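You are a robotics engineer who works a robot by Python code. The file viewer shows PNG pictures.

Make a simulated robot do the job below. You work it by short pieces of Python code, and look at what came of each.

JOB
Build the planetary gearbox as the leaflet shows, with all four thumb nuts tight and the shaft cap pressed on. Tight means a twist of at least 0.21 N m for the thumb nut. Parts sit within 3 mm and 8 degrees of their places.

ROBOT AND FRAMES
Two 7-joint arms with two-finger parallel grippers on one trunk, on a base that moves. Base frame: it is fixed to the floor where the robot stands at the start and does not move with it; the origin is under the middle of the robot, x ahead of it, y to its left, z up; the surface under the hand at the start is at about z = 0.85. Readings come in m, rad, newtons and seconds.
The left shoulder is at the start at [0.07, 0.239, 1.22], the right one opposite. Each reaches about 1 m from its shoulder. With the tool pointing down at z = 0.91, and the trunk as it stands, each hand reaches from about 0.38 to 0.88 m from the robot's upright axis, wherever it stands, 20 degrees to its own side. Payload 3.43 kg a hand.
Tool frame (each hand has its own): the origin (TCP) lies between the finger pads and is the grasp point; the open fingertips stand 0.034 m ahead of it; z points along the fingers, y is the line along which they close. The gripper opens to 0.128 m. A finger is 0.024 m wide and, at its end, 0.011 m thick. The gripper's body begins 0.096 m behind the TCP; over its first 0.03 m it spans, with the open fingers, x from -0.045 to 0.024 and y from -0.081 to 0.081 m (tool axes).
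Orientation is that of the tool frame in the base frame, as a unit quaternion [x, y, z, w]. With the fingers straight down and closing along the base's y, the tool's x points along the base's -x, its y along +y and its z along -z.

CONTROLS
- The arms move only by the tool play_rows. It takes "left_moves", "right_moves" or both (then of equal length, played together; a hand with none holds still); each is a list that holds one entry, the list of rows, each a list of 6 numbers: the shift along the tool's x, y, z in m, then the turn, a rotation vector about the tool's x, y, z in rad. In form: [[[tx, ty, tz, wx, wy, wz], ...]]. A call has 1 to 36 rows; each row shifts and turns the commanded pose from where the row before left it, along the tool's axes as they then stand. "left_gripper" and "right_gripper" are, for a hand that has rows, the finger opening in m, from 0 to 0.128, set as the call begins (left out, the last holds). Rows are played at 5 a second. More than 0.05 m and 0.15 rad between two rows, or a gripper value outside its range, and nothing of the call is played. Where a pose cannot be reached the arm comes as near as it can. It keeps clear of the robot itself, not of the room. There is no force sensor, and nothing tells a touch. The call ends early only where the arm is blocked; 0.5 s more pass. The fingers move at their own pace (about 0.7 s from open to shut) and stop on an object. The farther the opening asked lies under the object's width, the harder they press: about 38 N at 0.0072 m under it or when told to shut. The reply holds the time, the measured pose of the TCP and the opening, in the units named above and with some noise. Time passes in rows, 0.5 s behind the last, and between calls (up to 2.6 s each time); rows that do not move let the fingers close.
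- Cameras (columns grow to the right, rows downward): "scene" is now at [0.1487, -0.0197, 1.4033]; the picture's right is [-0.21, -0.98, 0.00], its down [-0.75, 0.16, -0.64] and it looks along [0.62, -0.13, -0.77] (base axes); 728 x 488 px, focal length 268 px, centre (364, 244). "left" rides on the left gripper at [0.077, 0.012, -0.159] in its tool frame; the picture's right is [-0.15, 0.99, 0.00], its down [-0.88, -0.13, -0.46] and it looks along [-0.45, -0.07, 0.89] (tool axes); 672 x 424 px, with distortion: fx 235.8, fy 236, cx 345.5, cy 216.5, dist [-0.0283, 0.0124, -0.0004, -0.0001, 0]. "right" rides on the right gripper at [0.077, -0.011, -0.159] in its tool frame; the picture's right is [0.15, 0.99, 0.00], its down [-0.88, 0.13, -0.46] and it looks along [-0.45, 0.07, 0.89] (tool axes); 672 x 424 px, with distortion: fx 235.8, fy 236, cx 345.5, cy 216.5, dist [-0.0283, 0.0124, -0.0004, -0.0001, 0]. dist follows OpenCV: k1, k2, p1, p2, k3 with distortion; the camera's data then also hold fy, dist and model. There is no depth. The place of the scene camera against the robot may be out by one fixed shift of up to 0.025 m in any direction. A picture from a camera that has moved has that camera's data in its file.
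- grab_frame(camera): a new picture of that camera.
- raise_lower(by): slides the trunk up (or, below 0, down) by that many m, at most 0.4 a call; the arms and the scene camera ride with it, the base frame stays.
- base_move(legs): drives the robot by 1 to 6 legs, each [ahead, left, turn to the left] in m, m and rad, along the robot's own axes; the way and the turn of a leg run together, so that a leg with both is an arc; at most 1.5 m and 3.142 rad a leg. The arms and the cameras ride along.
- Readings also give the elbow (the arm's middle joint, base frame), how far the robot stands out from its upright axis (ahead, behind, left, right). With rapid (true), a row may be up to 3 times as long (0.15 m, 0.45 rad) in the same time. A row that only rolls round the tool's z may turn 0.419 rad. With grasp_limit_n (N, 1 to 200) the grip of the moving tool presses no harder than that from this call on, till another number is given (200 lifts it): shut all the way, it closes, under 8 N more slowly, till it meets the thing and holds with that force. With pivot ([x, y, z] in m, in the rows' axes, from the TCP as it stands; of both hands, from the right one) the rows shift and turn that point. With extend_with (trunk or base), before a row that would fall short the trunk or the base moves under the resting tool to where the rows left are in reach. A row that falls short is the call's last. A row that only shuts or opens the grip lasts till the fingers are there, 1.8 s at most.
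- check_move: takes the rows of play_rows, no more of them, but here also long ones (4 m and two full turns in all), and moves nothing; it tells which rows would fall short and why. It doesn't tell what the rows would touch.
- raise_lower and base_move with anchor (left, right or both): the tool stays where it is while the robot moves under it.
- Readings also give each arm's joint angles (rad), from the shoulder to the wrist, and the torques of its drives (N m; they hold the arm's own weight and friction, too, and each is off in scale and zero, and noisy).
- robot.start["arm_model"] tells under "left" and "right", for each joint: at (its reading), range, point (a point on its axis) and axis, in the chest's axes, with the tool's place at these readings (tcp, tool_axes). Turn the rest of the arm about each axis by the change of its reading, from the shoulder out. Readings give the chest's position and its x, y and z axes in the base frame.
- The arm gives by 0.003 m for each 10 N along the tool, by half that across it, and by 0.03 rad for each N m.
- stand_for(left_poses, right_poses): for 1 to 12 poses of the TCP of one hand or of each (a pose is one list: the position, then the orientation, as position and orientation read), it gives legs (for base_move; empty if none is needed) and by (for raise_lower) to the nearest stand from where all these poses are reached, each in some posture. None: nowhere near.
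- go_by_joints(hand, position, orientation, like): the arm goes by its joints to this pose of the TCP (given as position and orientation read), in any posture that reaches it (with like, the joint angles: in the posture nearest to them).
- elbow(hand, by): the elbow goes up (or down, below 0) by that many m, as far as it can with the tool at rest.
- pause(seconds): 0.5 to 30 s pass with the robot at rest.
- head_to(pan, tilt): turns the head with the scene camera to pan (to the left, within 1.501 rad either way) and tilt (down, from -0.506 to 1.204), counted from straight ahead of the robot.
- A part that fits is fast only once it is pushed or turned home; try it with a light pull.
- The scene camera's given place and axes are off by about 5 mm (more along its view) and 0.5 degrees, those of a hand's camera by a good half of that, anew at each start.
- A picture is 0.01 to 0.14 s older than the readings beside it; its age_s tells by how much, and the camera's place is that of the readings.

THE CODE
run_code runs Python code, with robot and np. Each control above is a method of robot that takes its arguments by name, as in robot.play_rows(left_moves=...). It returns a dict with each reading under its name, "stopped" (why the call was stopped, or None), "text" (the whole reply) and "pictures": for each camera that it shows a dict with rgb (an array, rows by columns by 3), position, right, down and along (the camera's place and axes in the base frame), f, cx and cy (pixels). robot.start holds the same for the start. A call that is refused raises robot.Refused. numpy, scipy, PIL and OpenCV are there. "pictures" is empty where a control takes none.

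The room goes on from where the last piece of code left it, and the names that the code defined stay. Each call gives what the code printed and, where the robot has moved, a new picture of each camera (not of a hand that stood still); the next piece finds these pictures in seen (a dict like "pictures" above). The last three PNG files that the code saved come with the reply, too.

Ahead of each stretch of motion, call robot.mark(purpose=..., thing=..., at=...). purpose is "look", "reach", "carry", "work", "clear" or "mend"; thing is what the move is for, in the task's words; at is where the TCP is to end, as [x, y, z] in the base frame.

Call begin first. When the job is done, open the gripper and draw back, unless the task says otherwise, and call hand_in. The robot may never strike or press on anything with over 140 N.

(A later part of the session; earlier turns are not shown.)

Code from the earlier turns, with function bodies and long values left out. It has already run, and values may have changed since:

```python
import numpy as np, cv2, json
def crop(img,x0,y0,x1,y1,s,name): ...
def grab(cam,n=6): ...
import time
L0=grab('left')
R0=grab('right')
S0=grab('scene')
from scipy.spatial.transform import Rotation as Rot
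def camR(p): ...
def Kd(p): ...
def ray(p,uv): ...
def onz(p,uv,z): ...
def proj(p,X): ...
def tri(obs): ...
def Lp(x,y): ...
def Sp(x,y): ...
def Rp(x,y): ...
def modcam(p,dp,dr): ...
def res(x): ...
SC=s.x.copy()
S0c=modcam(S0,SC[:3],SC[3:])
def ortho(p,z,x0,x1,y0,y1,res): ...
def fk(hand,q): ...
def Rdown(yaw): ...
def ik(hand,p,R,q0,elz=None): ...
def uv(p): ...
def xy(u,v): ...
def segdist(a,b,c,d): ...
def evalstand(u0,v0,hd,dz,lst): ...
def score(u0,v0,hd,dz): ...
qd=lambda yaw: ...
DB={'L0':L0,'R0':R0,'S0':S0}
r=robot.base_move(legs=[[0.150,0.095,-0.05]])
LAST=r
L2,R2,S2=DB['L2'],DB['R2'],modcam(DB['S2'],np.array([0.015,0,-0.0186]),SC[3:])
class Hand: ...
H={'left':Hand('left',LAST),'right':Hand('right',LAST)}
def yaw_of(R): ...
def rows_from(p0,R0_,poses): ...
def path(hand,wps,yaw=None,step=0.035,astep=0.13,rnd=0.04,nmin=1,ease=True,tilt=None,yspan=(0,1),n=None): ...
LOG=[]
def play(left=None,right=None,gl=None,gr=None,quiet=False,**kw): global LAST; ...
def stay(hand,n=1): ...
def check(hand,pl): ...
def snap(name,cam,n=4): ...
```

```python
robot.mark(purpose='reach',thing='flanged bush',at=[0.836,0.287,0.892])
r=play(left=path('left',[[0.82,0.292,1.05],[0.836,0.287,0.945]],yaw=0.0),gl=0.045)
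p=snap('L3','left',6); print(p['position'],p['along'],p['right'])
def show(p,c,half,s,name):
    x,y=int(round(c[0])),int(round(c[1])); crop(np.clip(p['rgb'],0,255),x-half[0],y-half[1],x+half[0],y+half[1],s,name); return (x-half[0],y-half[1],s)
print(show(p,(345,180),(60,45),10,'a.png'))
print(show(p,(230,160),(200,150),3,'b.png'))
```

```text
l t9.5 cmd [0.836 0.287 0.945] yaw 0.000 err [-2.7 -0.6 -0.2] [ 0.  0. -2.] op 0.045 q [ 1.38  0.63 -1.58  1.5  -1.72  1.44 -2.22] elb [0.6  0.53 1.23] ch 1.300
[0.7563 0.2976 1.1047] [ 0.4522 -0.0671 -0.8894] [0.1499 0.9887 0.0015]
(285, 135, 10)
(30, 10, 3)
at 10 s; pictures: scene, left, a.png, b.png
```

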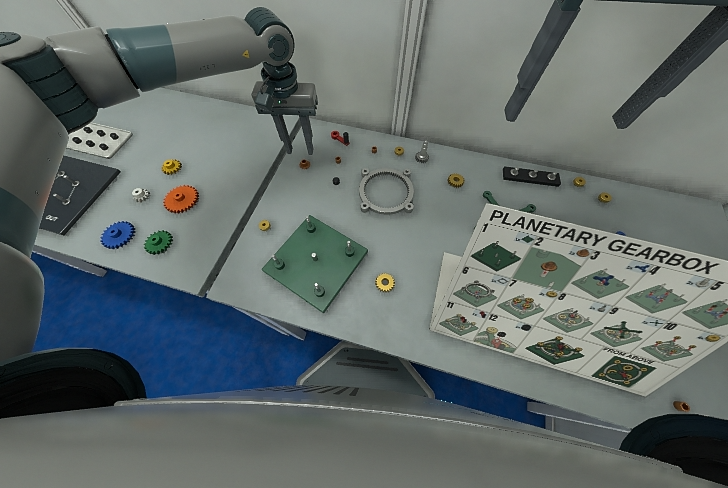

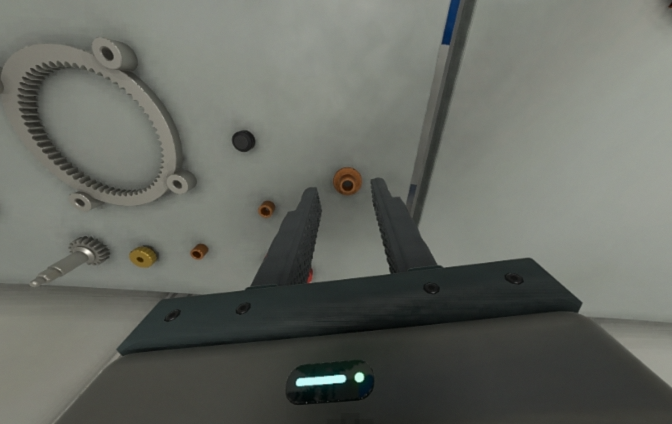

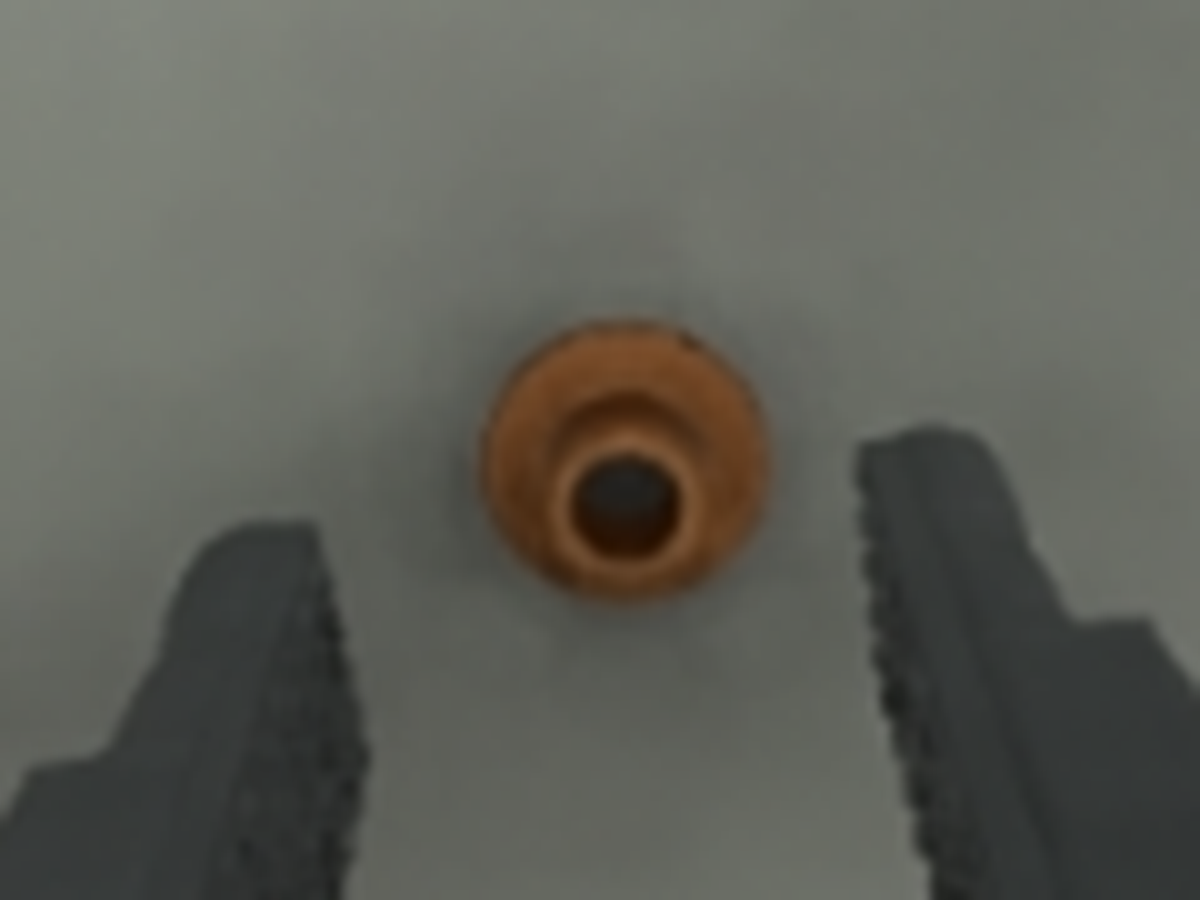

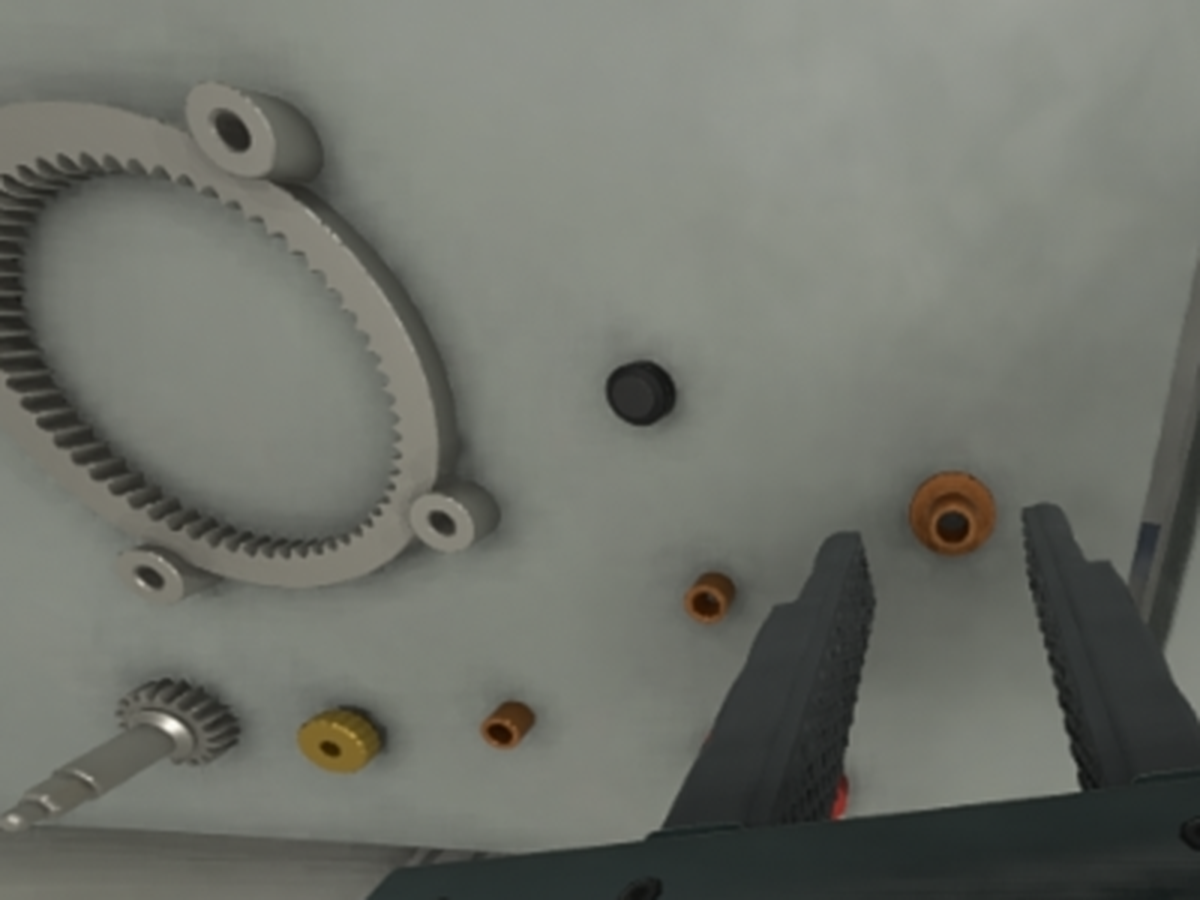

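```python
open('fit.py','w').write(r'''
import numpy as np, cv2
from scipy.spatial.transform import Rotation as Rot
from scipy.ndimage import map_coordinates, spline_filter, gaussian_filter1d
from PIL import Image
# units: mm, rad
def rv(w):
    w=np.asarray(w,float); t=np.linalg.norm(w)
    K=np.array([[0,-w[2],w[1]],[w[2],0,-w[0]],[-w[1],w[0],0]])
    if t<1e-9: return np.eye(3)+K
    return np.eye(3)+np.sin(t)/t*K+(1-np.cos(t))/t/t*K@K
def Rz(a): c,s=np.cos(a),np.sin(a); return np.array([[c,-s,0],[s,c,0],[0,0,1.]])
class Cam:
    def __init__(s,p,o,R): s.p=p; s.o=o; s.R=R; s.d=np.array(p.get('dist',np.zeros(5)),float); s.fx=p['f']; s.fy=p.get('fy',p['f']); s.cx=p['cx']+PPO[0]; s.cy=p['cy']+PPO[1]
    def proj(s,X):
        c=(np.reshape(X,(-1,3))-s.o)@s.R; d=s.d; z=np.maximum(c[:,2],1e-3)
        x=c[:,0]/z; y=c[:,1]/z; r2=np.minimum(x*x+y*y,9)
        k=1+d[0]*r2+d[1]*r2*r2
        return np.stack([s.fx*(x*k+2*d[2]*x*y+d[3]*(r2+2*x*x))+s.cx,s.fy*(y*k+d[2]*(r2+2*y*y)+2*d[3]*x*y)+s.cy],1)
    def ray(s,uv):
        K=np.array([[s.fx,0,s.cx],[0,s.fy,s.cy],[0,0,1.]])
        n=cv2.undistortPointsIter(np.array(uv,float).reshape(-1,1,2),K,s.d,None,None,(3,30,1e-9)).reshape(-1,2)
        v=np.c_[n,np.ones(len(n))]@s.R.T; return v/np.linalg.norm(v,axis=1)[:,None]
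    def onz(s,uv,z):
        v=s.ray(uv); return (s.o+v*((z-s.o[2])/v[:,2])[:,None]).squeeze()
PPO=[-0.5,-0.5]
class G:
    """collects edge curves and occluders of one view"""
    def __init__(s,cam): s.cam=cam; s.E=[]; s.O=[]; s.o=np.zeros(3); s.R=np.eye(3); s.tag=''; s.on=True
    def frame(s,o,R=None,tag='',on=True): s.o=np.array(o,float); s.R=np.eye(3) if R is None else R; s.tag=tag; s.on=on
    def add(s,P,T,w=1,nm=''):
        if s.on and w>0: s.E.append((P@s.R.T+s.o,T@s.R.T,w,s.tag+nm))
    def circ(s,x,y,z,r,n=24,w=1,a0=0,a1=2*np.pi,nm=''):
        if not s.on or w<=0: return
        a=a0+(a1-a0)*(np.arange(n)+.5)/n; c,sn=np.cos(a),np.sin(a)
        s.add(np.stack([x+r*c,y+r*sn,z+0*c],1),np.stack([-sn,c,0*c],1),w,nm)
    def seg(s,A,B,n=10,w=1,nm='',m=0.0):
        if not s.on or w<=0: return
        A=np.array(A,float);B=np.array(B,float); t=m+(1-2*m)*(np.arange(n)+.5)/n
        s.add(A+np.outer(t,B-A),np.tile((B-A)/(np.linalg.norm(B-A)+1e-9),(n,1)),w,nm)
    def sil(s,x,y,r,z0,z1,n=4,w=1,nm=''):
        if not s.on or w<=0: return
        c=(s.cam.o-s.o)@s.R; dx,dy=c[0]-x,c[1]-y; D=np.hypot(dx,dy); a=np.arctan2(dy,dx); b=np.arccos(min(1,r/D))
        for k in (-1,1):
            X,Y=x+r*np.cos(a+k*b),y+r*np.sin(a+k*b)
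            s.seg([X,Y,z0],[X,Y,z1],n,w*(1 if D>2*r else 1e-6),nm,m=0.08)
    def cyl(s,x,y,r,z0,z1,hole=0,n=24,top=1,bot=1,sil=1,hw=1,hb=0,ns=4,nm='',occ=True):
        s.circ(x,y,z1,r,n,top,nm=nm+'t'); s.circ(x,y,z0,r,n,bot,nm=nm+'b'); s.sil(x,y,r,z0,z1,ns,sil,nm=nm+'s')
        if hole: s.circ(x,y,z1,hole,max(12,int(n*hole/r)) if False else n,hw,nm=nm+'h'); s.circ(x,y,z0,hole,n,hb,nm=nm+'g')
        if occ: s.O.append(('c',s.o,s.R,(x,y,r,z0,z1,hole)))
    def box(s,x0,x1,y0,y1,z0,z1): s.O.append(('b',s.o,s.R,(min(x0,x1),max(x0,x1),min(y0,y1),max(y0,y1),z0,z1)))
    def pts(s): return np.concatenate([e[0] for e in s.E])
    def visible(s,P,maxd=210):
        v=s.cam.o-P; v/=np.linalg.norm(v,axis=1)[:,None]
        t=np.r_[np.arange(0.6,12,0.4),np.arange(12,60,1.),np.arange(60,maxd,2.5)]; vis=np.ones(len(P),bool); e=0.08
        for k,o,R,a in s.O:
            Pl=(P-o)@R; vl=v@R
            if k=='c': c=np.array([a[0],a[1],(a[3]+a[4])/2]); rad=np.hypot(a[2],(a[4]-a[3])/2)
            else: c=np.array([(a[0]+a[1])/2,(a[2]+a[3])/2,(a[4]+a[5])/2]); rad=np.linalg.norm([a[1]-a[0],a[3]-a[2],a[5]-a[4]])/2
            m=vis&(np.linalg.norm(np.cross(c-Pl,vl),axis=1)<rad+1)
            if not m.any(): continue
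            Q=Pl[m,None,:]+t[None,:,None]*vl[m,None,:]
            if k=='c':
                r=np.hypot(Q[...,0]-a[0],Q[...,1]-a[1]); ins=(r<a[2]-e)&(Q[...,2]>a[3]+e)&(Q[...,2]<a[4]-e)
                if a[5]: ins&=r>a[5]+e
            else: ins=(Q[...,0]>a[0]+e)&(Q[...,0]<a[1]-e)&(Q[...,1]>a[2]+e)&(Q[...,1]<a[3]-e)&(Q[...,2]>a[4]+e)&(Q[...,2]<a[5]-e)
            idx=np.where(m)[0]; vis[idx[ins.any(1)]]=False
        return vis
def coeffs(p):
    if 'sp' not in p:
        im=np.asarray(p['rgb'],np.float32); p['sp']=[spline_filter(im[...,c],3,output=np.float32) for c in range(3)]
    return p['sp']
def measure(g,rng,thr=4.0):
    cam=g.cam; p=cam.p; P=g.pts(); T=np.concatenate([e[1] for e in g.E]); W=np.concatenate([np.full(len(e[0]),e[2]) for e in g.E]); tags=np.concatenate([[e[3]]*len(e[0]) for e in g.E])
    uv=cam.proj(P); t=cam.proj(P+0.2*T)-uv; t/=np.linalg.norm(t,axis=1)[:,None]+1e-12; nr=np.stack([-t[:,1],t[:,0]],1)
    h,w=p['rgb'].shape[:2]; c=(P-cam.o)@cam.R
    ok=(uv[:,0]>4)&(uv[:,0]<w-5)&(uv[:,1]>4)&(uv[:,1]<h-5)&(c[:,2]>10)&(W>1e-4)
    if 'mask' in p: ok[ok]&=p['mask'][uv[ok,1].astype(int),uv[ok,0].astype(int)]
    ok[ok]&=g.visible(P[ok]); idx=np.where(ok)[0]
    if len(idx)==0: return dict(idx=idx,m=np.zeros((0,2)),n=np.zeros((0,2)),w=np.zeros(0),vis=ok,tags=tags[idx])
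    s=np.arange(-rng-1.5,rng+1.51,0.125); Q=uv[idx,None,None,:]+s[None,:,None,None]*nr[idx,None,None,:]+np.array([-.7,0,.7])[None,None,:,None]*t[idx,None,None,:]
    pr=np.stack([map_coordinates(cc,[Q[...,1],Q[...,0]],order=3,prefilter=False,mode='nearest').mean(2) for cc in coeffs(p)],-1)
    d=gaussian_filter1d(pr,2.5,axis=1,order=1)*8
    lum=d.mean(-1,keepdims=True); mag=np.sqrt((lum**2).sum(-1)+1.5*((d-lum)**2).mean(-1)*2)
    pk=np.zeros_like(mag,bool); pk[:,1:-1]=(mag[:,1:-1]>=mag[:,:-2])&(mag[:,1:-1]>mag[:,2:]); pk&=(np.abs(s)<=rng)[None]
    sc=np.where(pk,mag*np.exp(-0.5*(s/(0.6*rng))**2)[None],0); j=sc.argmax(1); i=np.arange(len(idx)); good=(sc[i,j]>0)&(mag[i,j]>thr)
    j=np.clip(j,1,len(s)-2); a,b,cc=mag[i,j-1],mag[i,j],mag[i,j+1]; off=s[j]+0.125*np.clip(0.5*(a-cc)/(a-2*b+cc-1e-9),-1,1)
    ww=W[idx]*np.clip(b/12,0.3,1)
    return dict(idx=idx[good],m=(uv[idx]+off[:,None]*nr[idx])[good],n=nr[idx][good],w=ww[good],vis=ok,tags=tags[idx][good])
def solve(V,free,builders,rngs=(3,2,1.3,1.0),sig=0.35,extra=None,iters=3,verbose=True,dep=None):
    """V: dict of values; free: {name:(mean,sigma)}; builders: list of f(V)->G"""
    names=list(free); mu=np.array([free[k][0] for k in names],float); sg=np.array([free[k][1] for k in names],float)
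    class Tr(dict):
        def __getitem__(s,k): s.used.add(k); return dict.__getitem__(s,k)
    used=[]
    for b in builders:
        t=Tr(V); t.used=set(); b(t); used.append(t.used)
    for rng in rngs:
        M=[measure(b(V),rng) for b in builders]
        def rb(k):
            g=builders[k](V); m=M[k]
            if len(m['idx'])==0: return np.zeros(0)
            return ((g.cam.proj(g.pts()[m['idx']])-m['m'])*m['n']).sum(1)
        r0=[rb(k) for k in range(len(builders))]; offs=np.r_[0,np.cumsum([len(r) for r in r0])]
        e0=extra(V) if extra else np.zeros(0)
        J=np.zeros((offs[-1],len(names))); Je=np.zeros((len(e0),len(names)))
        for j,nm in enumerate(names):
            v=V[nm]; h=min(sg[j]*1e-2,1e-3); V[nm]=v+h
            for k in range(len(builders)):
                if nm in used[k]: J[offs[k]:offs[k+1],j]=(rb(k)-r0[k])/h
            if extra: Je[:,j]=(extra(V)-e0)/h
            V[nm]=v
        r=np.concatenate(r0); w0=np.concatenate([m['w'] for m in M]); x=np.array([V[k] for k in names]); dx=np.zeros(len(x))
        for it in range(8):
            rr=r+J@dx; c=max(0.4,rng*0.35); w=w0/(1+(rr/c)**2)/sig**2
            Hs=J.T@(J*w[:,None])+np.diag(1/sg**2)+Je.T@Je
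            dx=-np.linalg.solve(Hs,J.T@(w*r)+(x-mu)/sg**2+Je.T@e0)
        for j,nm in enumerate(names): V[nm]=float(x[j]+dx[j])
    rr=r+J@dx; sd=dict(zip(names,np.sqrt(np.diag(np.linalg.inv(Hs)))))
    if verbose: print('fit n',[len(m['idx']) for m in M],'rms',[round(float(np.sqrt(np.mean(rr[offs[k]:offs[k+1]]**2))),2) if offs[k+1]>offs[k] else None for k in range(len(M))])
    for k,m in enumerate(M): m['r']=rr[offs[k]:offs[k+1]]
    return sd,M
def overlay(g,c,half,s,M=None,gain=1.3,dots=True):
    p=g.cam.p; x0,y0=int(round(c[0]))-half[0],int(round(c[1]))-half[1]
    im=Image.fromarray(np.clip(p['rgb']*gain,0,255).astype(np.uint8)).crop((x0,y0,x0+2*half[0],y0+2*half[1])).resize((int(2*half[0]*s),int(2*half[1]*s)),Image.BICUBIC); im=np.array(im)
    f=lambda u:(int(((u[0]-x0+.5)*s-.5)*16),int(((u[1]-y0+.5)*s-.5)*16))
    if dots and g.E:
        P=g.pts(); uv=g.cam.proj(P); ins=(np.abs(uv[:,0]-c[0])<half[0])&(np.abs(uv[:,1]-c[1])<half[1]); ins[ins]&=g.visible(P[ins])
        if M is not None:
            for u in M['m']:
                if abs(u[0]-c[0])<half[0] and abs(u[1]-c[1])<half[1]: cv2.circle(im,f(u),20,(0,255,255),-1,cv2.LINE_AA,4)
        for u in uv[ins]: cv2.circle(im,f(u),20,(255,0,60),-1,cv2.LINE_AA,4)
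    return im
def save(ims,name,cols=None):
    if not isinstance(ims,list): ims=[ims]
    cols=cols or len(ims); h=max(i.shape[0] for i in ims); w=max(i.shape[1] for i in ims); rows=-(-len(ims)//cols); out=np.zeros((h*rows,w*cols,3),np.uint8)
    for k,i in enumerate(ims): out[k//cols*h:k//cols*h+i.shape[0],k%cols*w:k%cols*w+i.shape[1]]=i
    Image.fromarray(out).save(name)
''')
exec(open('fit.py').read())
# given mount from the reports
for k,h,rd in [('L0','left',robot.start),('R0','right',robot.start),('L3','left',LAST)]:
    p=DB[k]; Rt=Rot.from_quat(rd[h+'_orientation']).as_matrix(); print(k,(p['position']-rd[h+'_position'])@Rt*1e3,np.round(Rt.T@camR(p),4).T.ravel())
p=DB['L3']
crop(DB['L3']['rgb']*1.8,280,165,420,285,8,'a.png'); crop(DB['L2']['rgb']*1.8,220,155,480,255,5,'b.png')
```

```text
L0 [  76.    11.8 -159.8] [-0.1486  0.9889  0.0004 -0.881  -0.1322 -0.4542 -0.4491 -0.0679  0.8909]
R0 [  77.5232  -11.545  -158.4   ] [ 0.1441  0.9896  0.0015 -0.881   0.129  -0.4553 -0.4507  0.0643  0.8903]
L3 [  77.0222   11.046  -159.9   ] [-0.1479  0.989  -0.0015 -0.8795 -0.1322 -0.4571 -0.4523 -0.0662  0.8894]
at 10 s; pictures: a.png, b.png
```

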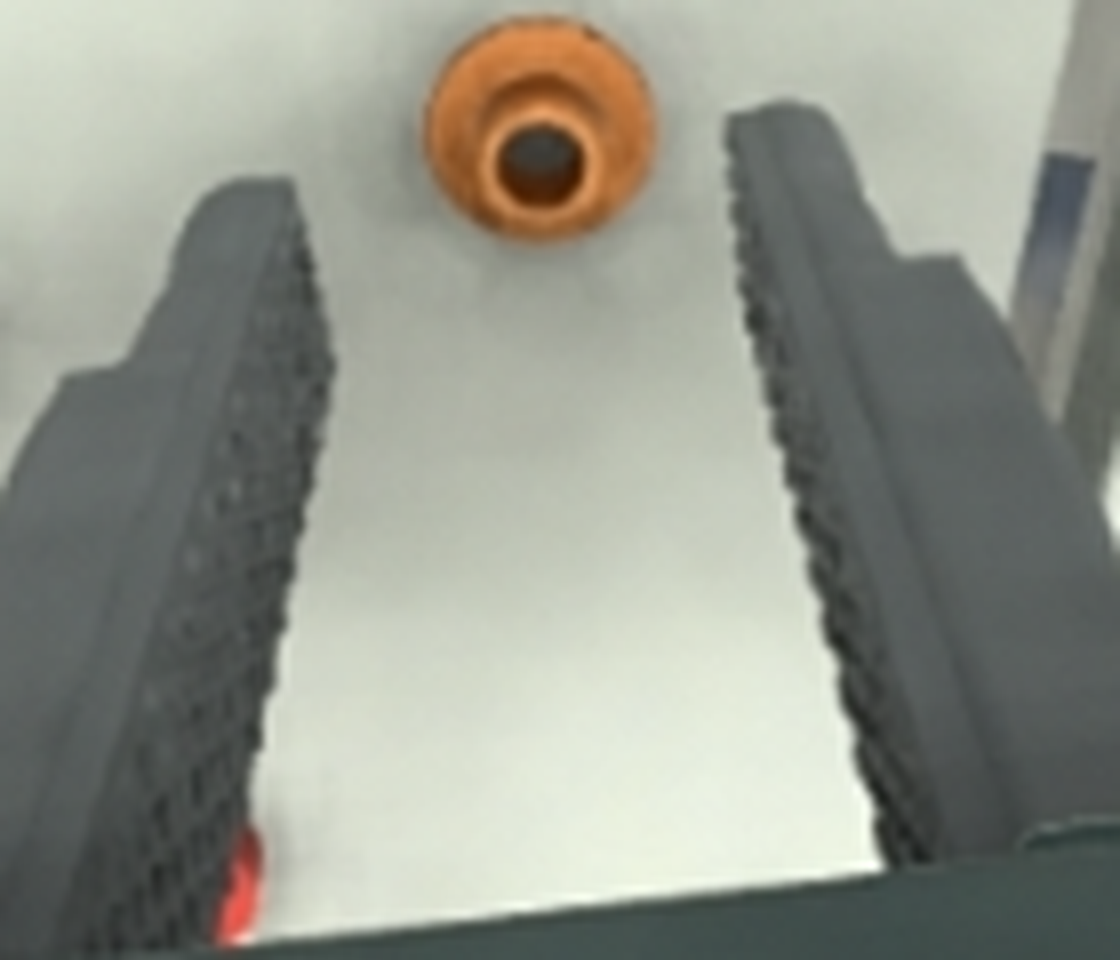

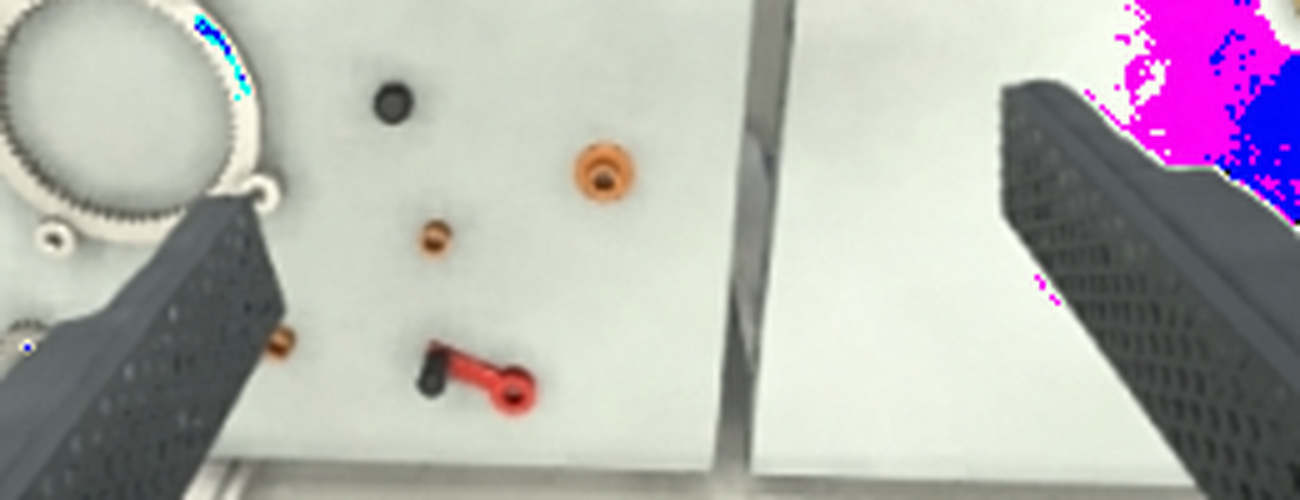

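```python
def orth(M): U,_,Vt=np.linalg.svd(M); return U@Vt
XG={'left':(np.array([76.8,11.6,-159.4]),orth(np.array([[-0.148,0.989,-0.0003],[-0.8803,-0.1322,-0.4556],[-0.4507,-0.067,0.8902]]).T)),
    'right':(np.array([77.2,-11.4,-158.8]),orth(np.array([[0.1455,0.9893,0.0005],[-0.8807,0.1300,-0.4555],[-0.4507,0.066,0.8902]]).T))}
for k in ('L0','L1','L2'): DB[k]['cam']='left'; DB[k]['op']=0.1283
for k in ('R0','R1','R2'): DB[k]['cam']='right'; DB[k]['op']=0.1281
V={}
for h in 'lr':
    for a in ('x','y','z','a','b','c'): V['X'+h+a]=0.
V.update(fd=1.2,fw=12.,fd2=0.5,fz=34.)
def toolprior(p):
    xo,xR=XG[p['cam']]; R=camR(p)@xR.T; o=np.array(p['position'])*1e3-R@xo
    if 'mp' in p:
        R2=Rot.from_quat(p['mq']).as_matrix(); R=orth(R+R2); o=(np.array(p['position'])*1e3-R@xo+p['mp']*1e3)/2
    return o,R
def addview(n):
    p=DB[n]; p['T0']=toolprior(p)
    for a in 'xyzabc': V[n+a]=0.
    if 'mask' not in p:
        m=np.ones(p['rgb'].shape[:2],np.uint8)
        poly=[(0,424),(40,424),(112,352),(148,296),(530,252),(590,300),(672,410),(672,424)] if p['cam']=='left' else [(0,424),(100,312),(100,285),(145,250),(535,292),(572,345),(650,424)]
        cv2.fillPoly(m,[np.array(poly,np.int32)],0); p['mask']=m>0
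def tool(V,n):
    o,R=DB[n]['T0']; return o+np.array([V[n+'x'],V[n+'y'],V[n+'z']]),rv(np.array([V[n+'a'],V[n+'b'],V[n+'c']])*1e-3)@R
def camof(V,n):
    p=DB[n]; h='X'+p['cam'][0]; xo,xR=XG[p['cam']]; o,R=tool(V,n)
    return Cam(p,o+R@(xo+np.array([V[h+'x'],V[h+'y'],V[h+'z']])),R@rv(np.array([V[h+'a'],V[h+'b'],V[h+'c']])*1e-3)@xR)
def fingers(g,V,n,edges=True):
    o,R=tool(V,n); g.frame(o,R,'fing',edges); op=DB[n]['op']*500
    for s in (-1,1):
        y=s*(op+V['fd']); w=V['fw']; z=V['fz']
        g.seg([w,y,z],[-w,y,z],10,1,'tip',m=.1); g.seg([w,y+s*1,z],[w,y+s*5,z],4,1,'front')
        g.seg([-w,s*(op+V['fd2']),z-4],[-w,s*(op+V['fd2']),z-50],20,.3,'back')
        m=0 if edges else 1.2
        g.box(-w+.3-m,w-.3+m,y+s*(.3-m),y+s*(11+m),-20,z-.3+m); g.box(-w+.3-m,w-.3+m,y+s*(.3-m),y+s*(19+m),-96,z-33+m*2); g.box(-w+.3-m,w-.3+m,y+s*(.3-m),y+s*(24+m),-96,-25)
V.update(tz=850.,fbR=15.,fbH=2.5,fbr=8.,fbh=16.,fbi=5.5,buR=7.,buH=12.,bui=4.3,capR=9.,capH=12.,nutR=14.,nutH=10.,nuti=3.5)
def m_fbush(g,V): g.cyl(0,0,V['fbR'],0,V['fbH'],n=32,bot=0.5,sil=0); g.cyl(0,0,V['fbr'],V['fbH'],V['fbh'],hole=V['fbi'],top=.5,bot=.5,sil=.3,nm='s')
def m_bush(g,V): g.cyl(0,0,V['buR'],0,V['buH'],hole=V['bui'])
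def m_cap(g,V): g.cyl(0,0,V['capR'],0,V['capH'],top=1)
def m_nut(g,V): g.cyl(0,0,V['nutR'],0,V['nutH'],hole=V['nuti'],n=28,top=.6)
V.update(Px=537.,Py=216.,Pa=np.radians(58.85)*1e3,Ps=90.,Pt=10.,Sd=58.,Br=10.,Bh=14.,Sr=4.,Sh=58.,Cr=5.,Ch=28.)
def plateframe(V): return np.array([V['Px'],V['Py'],V['tz']+V['Pt']]),Rz(V['Pa']*1e-3)
def m_plate0(g,V):
    s=V['Ps']; C=[(s,s),(-s,s),(-s,-s),(s,-s)]
    for i in range(4):
        a,b=C[i],C[(i+1)%4]; g.seg([*a,0],[*b,0],24,1,'e',m=.04)
    g.box(-s,s,-s,s,-V['Pt'],0)
    for a in C:
        x,y=np.sign(a)*V['Sd']; g.cyl(x,y,V['Br'],0,V['Bh'],top=.5,bot=.3,sil=.3,nm='B'); g.cyl(x,y,V['Sr'],V['Bh'],V['Sh'],n=10,top=.5,bot=0,sil=.5,nm='S')
    g.cyl(0,0,V['Cr'],0,V['Ch'],n=14,bot=.3,nm='C')
OBJ={}
def setobj(n,model,x,y,a=0.): OBJ[n]=model; V[n+'x']=x; V[n+'y']=y; V[n+'a']=a*1e3
for n,m,x,y in [('fb',m_fbush,836,287),('b1',m_bush,854,190.5),('b2',m_bush,895,88.5),('cap',m_cap,777,190),('n2',m_nut,891,15),('n1',m_nut,627,359)]: setobj(n,m,x,y)
def view(n,objs=(),plate=None,fe=False,held=None):
    def b(V):
        g=G(camof(V,n))
        for o in objs: g.frame([V[o+'x'],V[o+'y'],V['tz']],Rz(V[o+'a']*1e-3),o+':'); OBJ[o](g,V)
        if plate: g.frame(*plateframe(V),'P:'); plate(g,V)
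        if held: held(g,V,n)
        fingers(g,V,n,fe); return g
    return b
def vfree(*ns,sp=0.6,sa=1.5): return {n+a:(0,sp if a in 'xyz' else sa) for n in ns for a in 'xyzabc'}
def pfree(names,s): return {k:(V[k],s) for k in (names.split() if isinstance(names,str) else names)}
def xfree(h): return {'X'+h+a:(0,3 if a in 'xyz' else 6) for a in 'xyzabc'}
def pr(names,sd=None): print(' '.join('%s=%.2f'%(k,V[k])+('(%.2f)'%sd[k] if sd and k in sd else '') for k in (names.split() if isinstance(names,str) else names)))
for n in ('L0','L1','L2','L3','R0','R1','R2'): addview(n)
b=view('L3',['fb','b1','b2','cap','n2'],fe=True)
save([overlay(b(V),(290,200),(160,70),4)],'a.png')
save([overlay(view(n,['n1'],m_plate0,True)(V),c,(80,70),4) for n,c in (('L0',(330,135)),('L2',(285,70)),('R0',(545,200)),('R2',(525,115)))],'b.png',2)
```

```text
at 10 s; pictures: a.png, b.png
```

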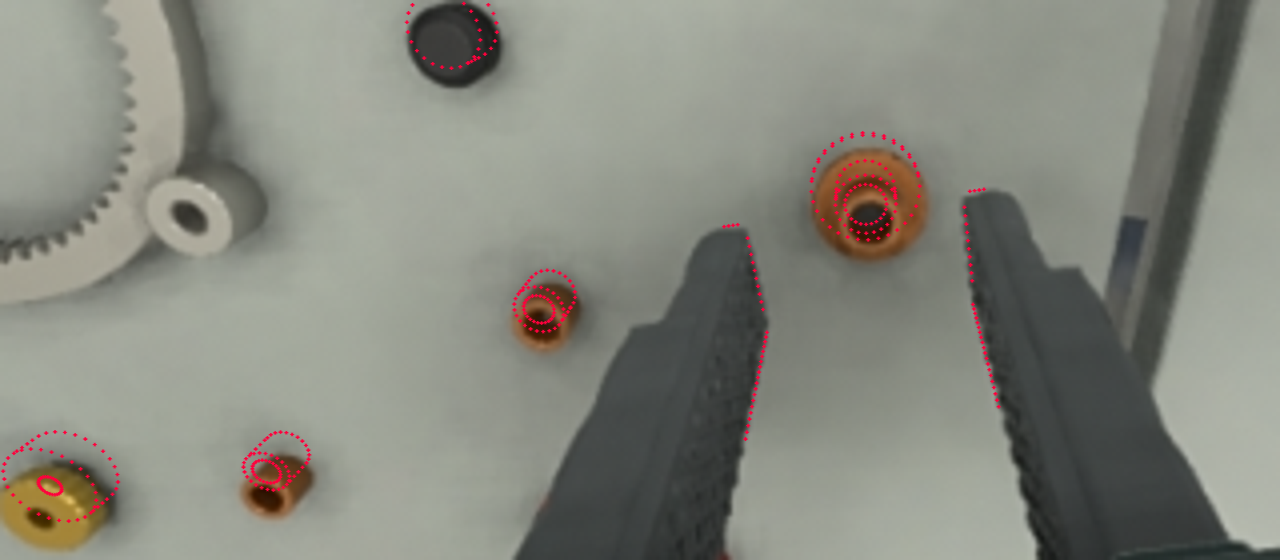

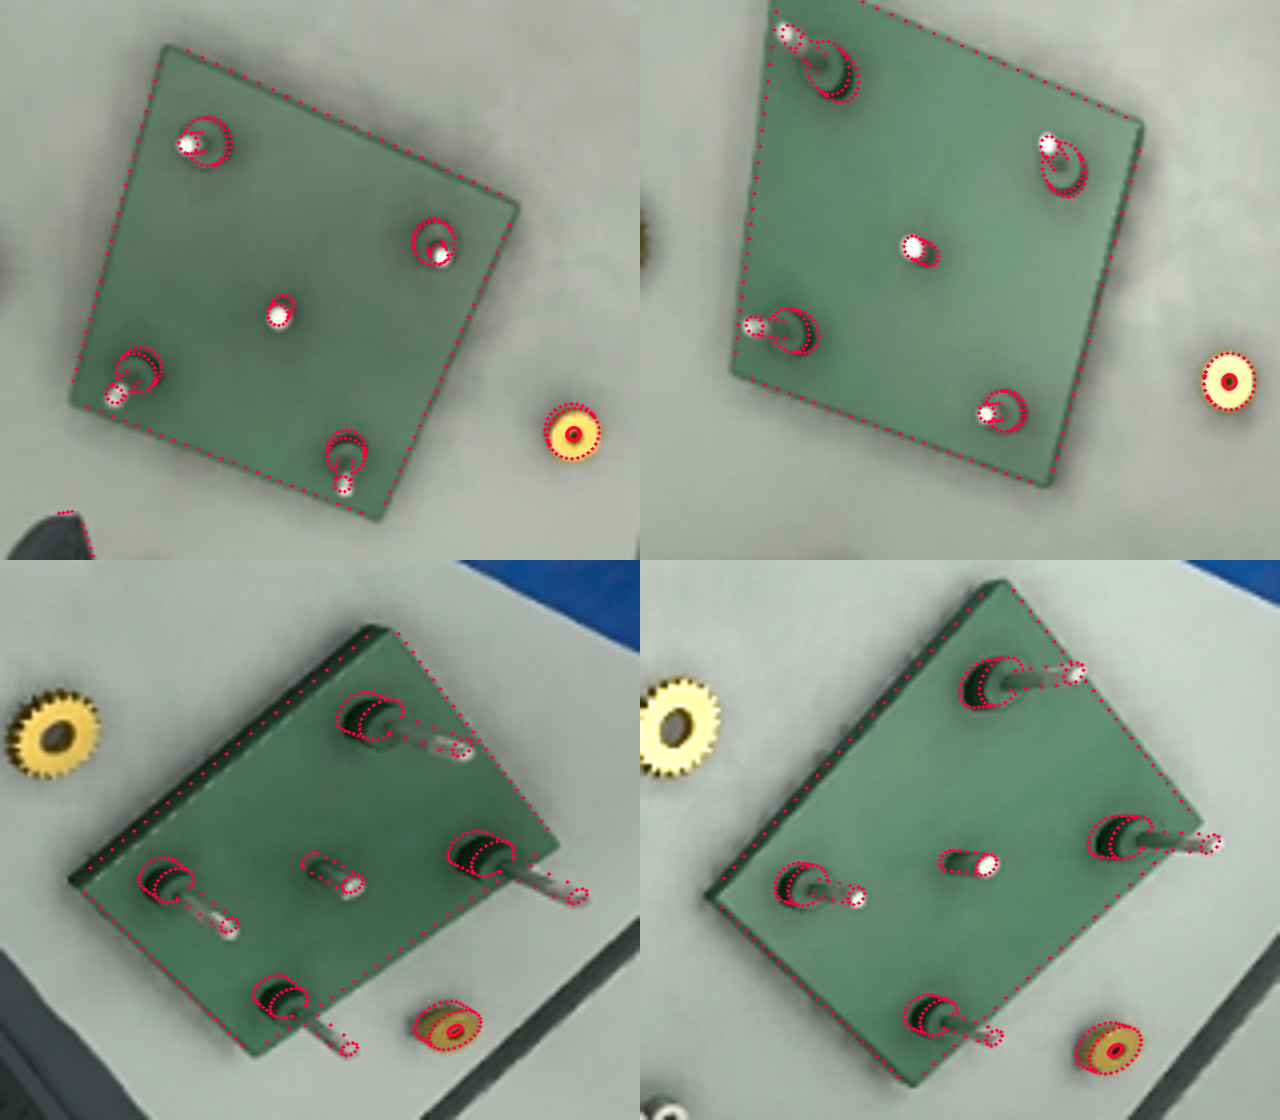

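```python
c3=camof(V,'L3')
for n,u,z in [('fb',(130+870/4-.5,130+222/4-.5),866),('b1',(130+540/4-.5,130+328/4-.5),862),('b2',(130+266/4-.5,130+500/4-.5),862),('cap',(130+446/4-.5,130+43/4-.5),862),('n2',(130+41/4-.5,130+516/4-.5),860)]:
    X=c3.onz(u,z); V[n+'x'],V[n+'y']=X[:2]; print(n,X)
far=['fb','b1','cap','n1']
B=[view('L3',['fb','b1','b2','cap','n2'],None,True),view('L0',far,m_plate0,True),view('L1',far,m_plate0),view('L2',far,m_plate0,True),view('R0',['n1'],m_plate0,True),view('R1',['n1'],m_plate0),view('R2',['n1','cap','fb','n2'],m_plate0,True)]
t=time.time()
fr={**vfree('L3'),**pfree([o+a for o in ('fb','b1','b2','cap','n2') for a in 'xy'],5),**pfree('fbR fbH fbr fbh fbi buR buH bui capR capH nutR nutH nuti',2)}
solve(V,fr,B[:1])
fr={**vfree('L0','L1','L2','L3','R0','R1','R2'),**xfree('l'),**xfree('r'),**pfree([o+a for o in OBJ for a in 'xy'],5),**pfree('fbR fbH fbr fbh fbi buR buH bui capR capH nutR nutH nuti Ps Pt Sd Br Bh Sr Sh Cr Ch',2),**pfree('Px Py Pa tz',10),**pfree('fd fd2 fw',.7)}
sd,M=solve(V,fr,B,rngs=(3,3,2,1.5,1.2)); print(time.time()-t)
pr([k for k in fr],sd)
save([overlay(B[0](V),(290,200),(160,70),4,M[0])],'a.png')
save([overlay(B[i](V),c,(80,70),4,M[i]) for i,c in ((1,(330,135)),(3,(320,170)),(4,(545,200)),(6,(525,155)))],'b.png',2)
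```

```text
fb [840.9427 287.4008 866.    ]
b1 [859.6901 188.996  862.    ]
b2 [905.2553  83.5275 862.    ]
cap [779.8131 189.5747 862.    ]
n2 [901.6846   5.4461 860.    ]
fit n [440] rms [0.32]
fit n [447, 757, 693, 733, 477, 417, 735] rms [0.32, 0.34, 0.35, 0.37, 0.38, 0.43, 0.45]
11.253652811050415
L0x=0.27(0.36) L0y=0.16(0.41) L0z=-0.08(0.36) L0a=-0.37(1.10) L0b=-1.63(1.04) L0c=1.76(0.77) L1x=-0.37(0.40) L1y=0.24(0.45) L1z=-0.90(0.38) L1a=0.95(1.09) L1b=0.43(1.05) L1c=1.50(0.78) L2x=0.22(0.44) L2y=0.13(0.45) L2z=-0.65(0.36) L2a=1.03(1.08) L2b=1.23(1.06) L2c=-0.25(0.77) L3x=0.13(0.41) L3y=0.02(0.41) L3z=1.40(0.42) L3a=-3.44(1.20) L3b=-1.21(1.40) L3c=-1.81(1.04) R0x=0.04(0.45) R0y=-0.67(0.43) R0z=0.38(0.49) R0a=1.51(1.00) R0b=0.89(1.11) R0c=-1.45(0.91) R1x=-0.56(0.47) R1y=-1.46(0.45) R1z=-0.18(0.51) R1a=-1.07(1.00) R1b=1.00(1.12) R1c=-0.49(0.93) R2x=0.31(0.43) R2y=1.48(0.41) R2z=0.01(0.44) R2a=0.79(0.99) R2b=-2.21(1.06) R2c=-0.33(0.88) Xlx=1.33(0.25) Xly=0.68(0.23) Xlz=3.07(0.39) Xla=3.92(1.00) Xlb=-7.72(1.17) Xlc=0.45(0.81) Xrx=2.62(0.25) Xry=-1.03(0.24) Xrz=0.63(0.37) Xra=-1.46(0.99) Xrb=-6.56(1.16) Xrc=0.52(0.88) fbx=841.00(0.53) fby=287.06(0.41) b1x=856.12(0.53) b1y=192.59(0.38) b2x=900.72(0.60) b2y=89.64(0.46) capx=781.39(0.46) capy=190.32(0.36) n2x=900.98(0.61) n2y=7.84(0.48) n1x=629.57(0.41) n1y=357.47(0.41) fbR=16.17(0.06) fbH=-0.10(0.25) fbr=5.65(0.08) fbh=14.23(0.24) fbi=5.61(0.07) buR=5.07(0.05) buH=15.79(0.18) bui=4.91(0.06) capR=9.87(0.06) capH=8.47(0.32) nutR=13.06(0.07) nutH=10.77(0.17) nuti=3.83(0.06) Ps=89.99(0.09) Pt=11.83(0.25) Sd=58.02(0.06) Br=9.74(0.06) Bh=14.46(0.21) Sr=2.99(0.06) Sh=57.08(0.21) Cr=4.60(0.07) Ch=25.58(0.23) Px=540.70(0.36) Py=215.89(0.32) Pa=1032.08(0.90) tz=854.22(0.71) fd=0.45(0.11) fd2=0.78(0.13) fw=11.91(0.12)
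at 10 s; pictures: a.png, b.png
```

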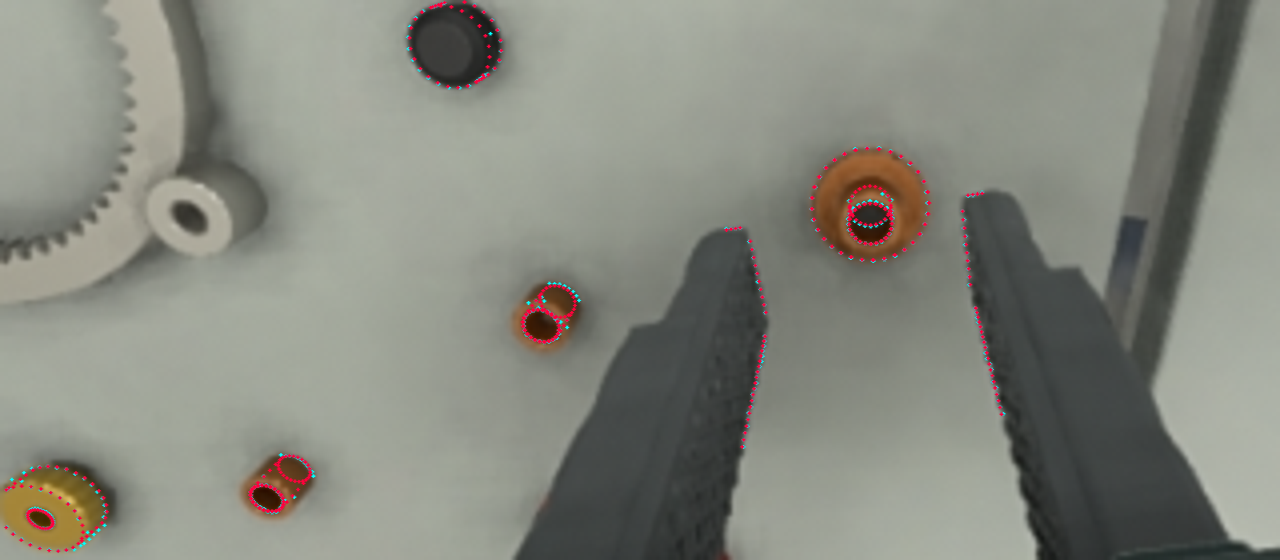

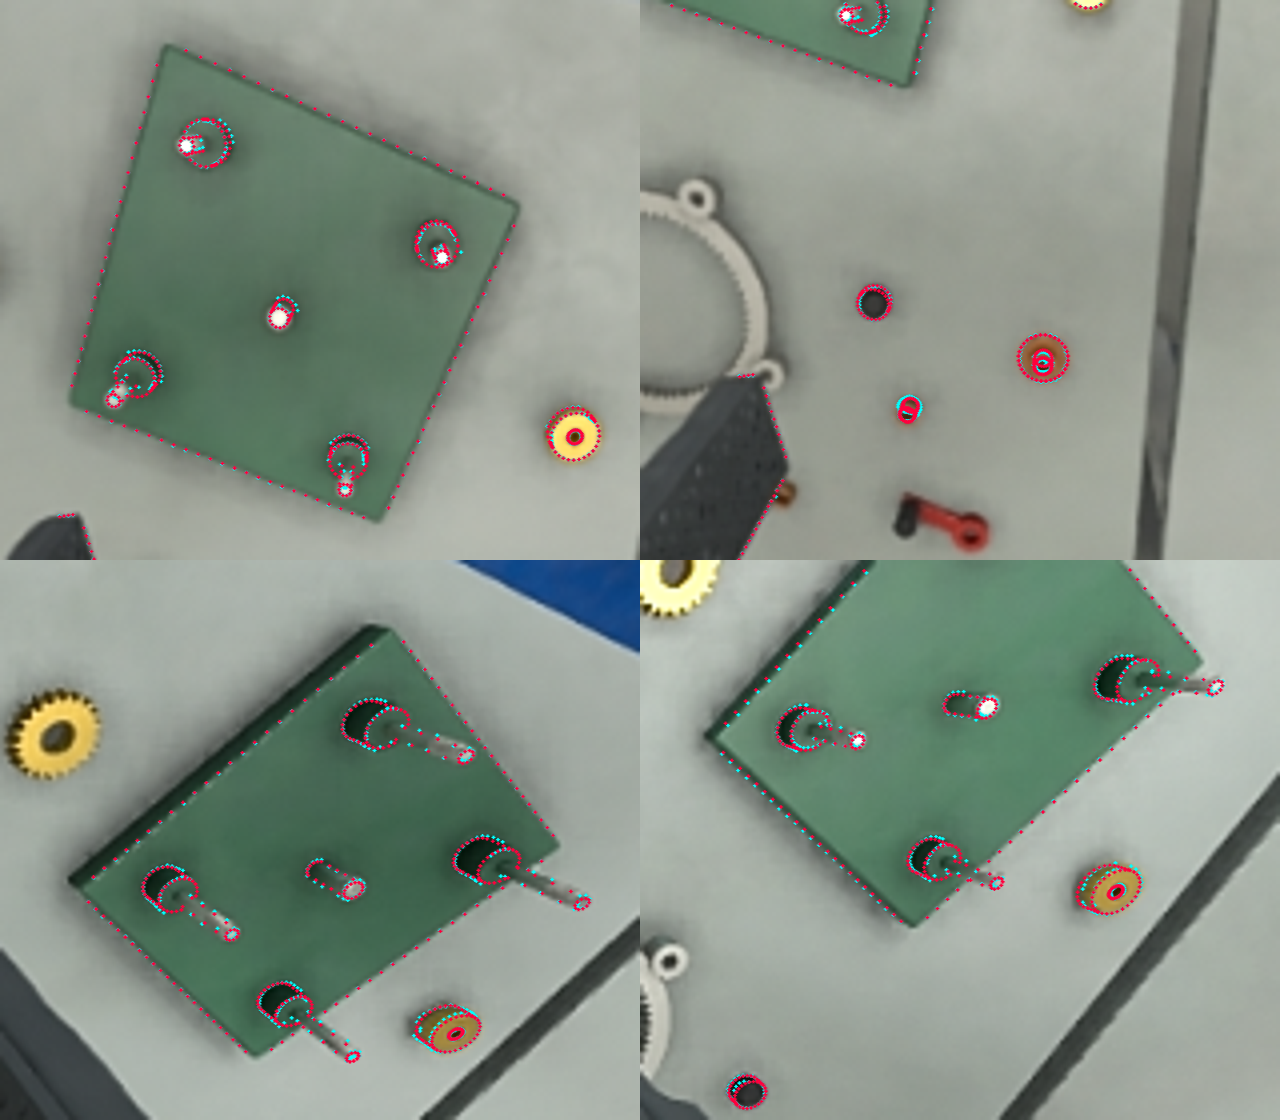

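```python
src=open('fit.py').read()
src=src.replace("""    def add(s,P,T,w=1,nm=''):
        if s.on and w>0: s.E.append((P@s.R.T+s.o,T@s.R.T,w,s.tag+nm))""","""    def add(s,P,T,w=1,nm='',out=None):
        col=np.zeros(3)
        if isinstance(w,tuple): w,col=w[0],COL[w[1]]
        if out is None: out=np.stack([T[:,1],-T[:,0],0*T[:,0]],1)
        if s.on and w>0: s.E.append((P@s.R.T+s.o,T@s.R.T,w,s.tag+nm,out@s.R.T,col))""")
src=src.replace("if not s.on or w<=0: return","if not s.on or w==0: return")
src=src.replace("def seg(s,A,B,n=10,w=1,nm='',m=0.0):","def seg(s,A,B,n=10,w=1,nm='',m=0.0,out=None):")
src=src.replace("(n,1)),w,nm)\n","(n,1)),w,nm,None if out is None else np.tile(np.array(out,float),(n,1)))\n")
src=src.replace("s.seg([X,Y,z0],[X,Y,z1],n,w*(1 if D>2*r else 1e-6),nm,m=0.08)","s.seg([X,Y,z0],[X,Y,z1],n,w if D>2*r else 1e-6,nm,m=0.08,out=[np.cos(a+k*b),np.sin(a+k*b),0])")
src=src.replace("    h,w=p['rgb'].shape[:2]; c=","    O=np.concatenate([e[4] for e in g.E]); C=np.concatenate([np.tile(e[5],(len(e[0]),1)) for e in g.E]); nr*=np.where(((cam.proj(P+0.2*O)-uv)*nr).sum(1)<0,-1,1)[:,None]\n    h,w=p['rgb'].shape[:2]; c=")
src=src.replace("    pk=np.zeros_like(mag,bool)","    Ci=C[idx]; hc=np.abs(Ci).sum(1)>0; mag[hc]=np.maximum(0,(d[hc]*Ci[hc,None,:]).sum(-1))\n    pk=np.zeros_like(mag,bool)")
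src=src.replace("PPO=[-0.5,-0.5]","PPO=[-0.5,-0.5]\nCOL={'dark':np.ones(3)/3,'lite':-np.ones(3)/3,'warm':-np.array([1,0.,-1]),'green':-np.array([-1.5,1.5,0]),'blue':-np.array([-1.,0,1]),'red':-np.array([1.,-1,0]),'nwarm':np.array([1,0.,-1]),'ngreen':np.array([-1.5,1.5,0]),'nblue':np.array([-1.,0,1]),'nred':np.array([1.,-1,0])}  # what lies inside the edge")
open('fit.py','w').write(src); exec(src)
def fingers(g,V,n,edges=True):
    o,R=tool(V,n); g.frame(o,R,'fing',edges); op=DB[n]['op']*500
    for s in (-1,1):
        y=s*(op+V['fd']); w=V['fw']; z=V['fz']
        g.seg([w,y,z],[-w,y,z],10,(1,'dark'),'tip',m=.1,out=[0,-s,0]); g.seg([w,y+s*1,z],[w,y+s*5,z],4,(1,'dark'),'front',out=[1,0,0])
        g.seg([-w,s*(op+V['fd2']),z-4],[-V['fw2'],s*(op+V['fd3']),z-60],24,(.4,'dark'),'back',out=[0,-s,0])
        m=0 if edges else 1.2
        g.box(-w+.3-m,w-.3+m,y+s*(.8-m),y+s*(11+m),-20,z-.3+m); g.box(-w+.3-m,w-.3+m,y+s*(1.5-m*2),y+s*(19+m),-96,z-33+m*2); g.box(-w+.3-m,w-.3+m,y+s*(2-m*2),y+s*(24+m),-96,-25)
V.update(fw2=12.,fd3=.8,fbR=16.,fbH=2.5,fbr=8.,fbh=15.,fbi=5.5,buR=7.5,buH=13.,bui=4.8,capR=9.5,capr=6.5,capH=12.,nutR=13.5,nutH=12.,nuti=3.8,tz=852.)
W_=lambda w:(w,'warm'); D_=lambda w:(w,'dark'); L_=lambda w:(w,'lite')
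def m_fbush(g,V):
    g.circ(0,0,V['fbH']*.5,V['fbR'],32,W_(1),nm='o'); g.cyl(0,0,V['fbR']-1,0,V['fbH']*.4,top=0,bot=0,sil=0); g.cyl(0,0,V['fbr'],V['fbH'],V['fbh'],hole=V['fbi'],top=L_(.4),bot=D_(.3),sil=0,hw=D_(1),nm='s')
def m_bush(g,V): g.cyl(0,0,V['buR'],0,V['buH'],hole=V['bui'],top=W_(1),bot=W_(1),sil=W_(1),hw=D_(1))
def m_cap(g,V): g.cyl(0,0,V['capR'],0,V['capH']-2,top=D_(1),bot=D_(1),sil=D_(1),occ=False); g.cyl(0,0,V['capr'],0,V['capH'],top=L_(.4),bot=0,sil=0); g.cyl(0,0,V['capR'],0,V['capH']-2,top=0,bot=0,sil=0)
def m_nut(g,V): g.cyl(0,0,V['nutR'],0,V['nutH'],hole=V['nuti'],n=28,top=W_(1),bot=W_(.4),sil=W_(.5),hw=D_(1))
def m_plate0(g,V):
    s=V['Ps']; C=[(s,s),(-s,s),(-s,-s),(s,-s)]
    for i in range(4):
        a,b=C[i],C[(i+1)%4]; g.seg([*a,-.5],[*b,-.5],24,D_(1),'e',m=.04); g.seg([*a,-V['Pt']],[*b,-V['Pt']],24,D_(.5),'f',m=.04)
    g.box(-s,s,-s,s,-V['Pt'],-.5)
    for a in C:
        x,y=np.sign(a)*V['Sd']; g.cyl(x,y,V['Br'],0,V['Bh'],top=.5,bot=D_(.3),sil=D_(.3),nm='B'); g.cyl(x,y,V['Sr'],V['Bh'],V['Sh'],n=10,top=L_(.5),bot=0,sil=0,nm='S')
    g.cyl(0,0,V['Cr'],0,V['Ch'],n=14,top=L_(1),bot=0,sil=0,nm='C')
OBJ.update(fb=m_fbush,b1=m_bush,b2=m_bush,cap=m_cap,n1=m_nut,n2=m_nut)
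B=[view('L3',['fb','b1','b2','cap','n2'],None,True),view('L0',far,m_plate0,True),view('L1',far,m_plate0),view('L2',far,m_plate0,True),view('R0',['n1'],m_plate0,True),view('R1',['n1'],m_plate0),view('R2',['n1','cap','fb','n2'],m_plate0,True)]
fr={**vfree('L0','L1','L2','L3','R0','R1','R2'),**xfree('l'),**xfree('r'),**pfree([o+a for o in OBJ for a in 'xy'],5),**pfree('fbR fbH fbr fbh fbi buR buH bui capR capr capH nutR nutH nuti Ps Pt Sd Br Bh Sr Sh Cr Ch',1.5),**pfree('Px Py Pa tz',10),**pfree('fd fd2 fd3 fw2',1.5),'fw':(12,.3)}
sd,M=solve(V,fr,B,rngs=(3,3,2,1.5,1.2))
pr([k for k in fr if k[0] not in 'LR' or k[:2]=='L3'],sd)
save([overlay(B[0](V),(290,200),(160,70),4,M[0])],'a.png')
```

```text
fit n [423, 687, 623, 675, 459, 393, 690] rms [0.36, 0.37, 0.38, 0.33, 0.33, 0.33, 0.38]
L3x=-0.27(0.41) L3y=0.20(0.41) L3z=-0.34(0.42) L3a=1.73(1.22) L3b=1.04(1.41) L3c=-0.48(1.05) Xlx=0.27(0.27) Xly=-0.22(0.21) Xlz=2.62(0.39) Xla=-0.21(0.92) Xlb=-2.46(1.17) Xlc=-0.70(0.78) Xrx=1.81(0.27) Xry=-0.94(0.23) Xrz=0.26(0.37) Xra=-0.98(0.92) Xrb=-2.55(1.15) Xrc=0.29(0.88) fbx=840.23(0.53) fby=287.90(0.41) b1x=856.93(0.54) b1y=192.13(0.38) b2x=901.29(0.60) b2y=89.33(0.45) capx=780.71(0.46) capy=191.09(0.35) n2x=898.08(0.60) n2y=14.30(0.44) n1x=628.13(0.41) n1y=358.23(0.41) fbR=15.64(0.07) fbH=-0.60(0.58) fbr=8.42(0.12) fbh=12.83(0.33) fbi=5.66(0.07) buR=7.80(0.06) buH=11.11(0.23) bui=4.94(0.06) capR=10.11(0.06) capr=5.47(0.16) capH=7.23(0.34) nutR=13.18(0.06) nutH=11.08(0.24) nuti=3.81(0.05) Ps=90.19(0.09) Pt=12.38(0.23) Sd=58.20(0.07) Br=10.70(0.06) Bh=16.40(0.19) Sr=2.77(0.07) Sh=57.59(0.23) Cr=4.63(0.08) Ch=25.62(0.23) Px=539.20(0.36) Py=216.47(0.32) Pa=1032.56(0.89) tz=853.31(0.66) fd=0.44(0.11) fd2=0.64(0.18) fd3=0.73(0.18) fw2=12.09(0.37) fw=11.83(0.15)
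at 10 s; pictures: a.png
```

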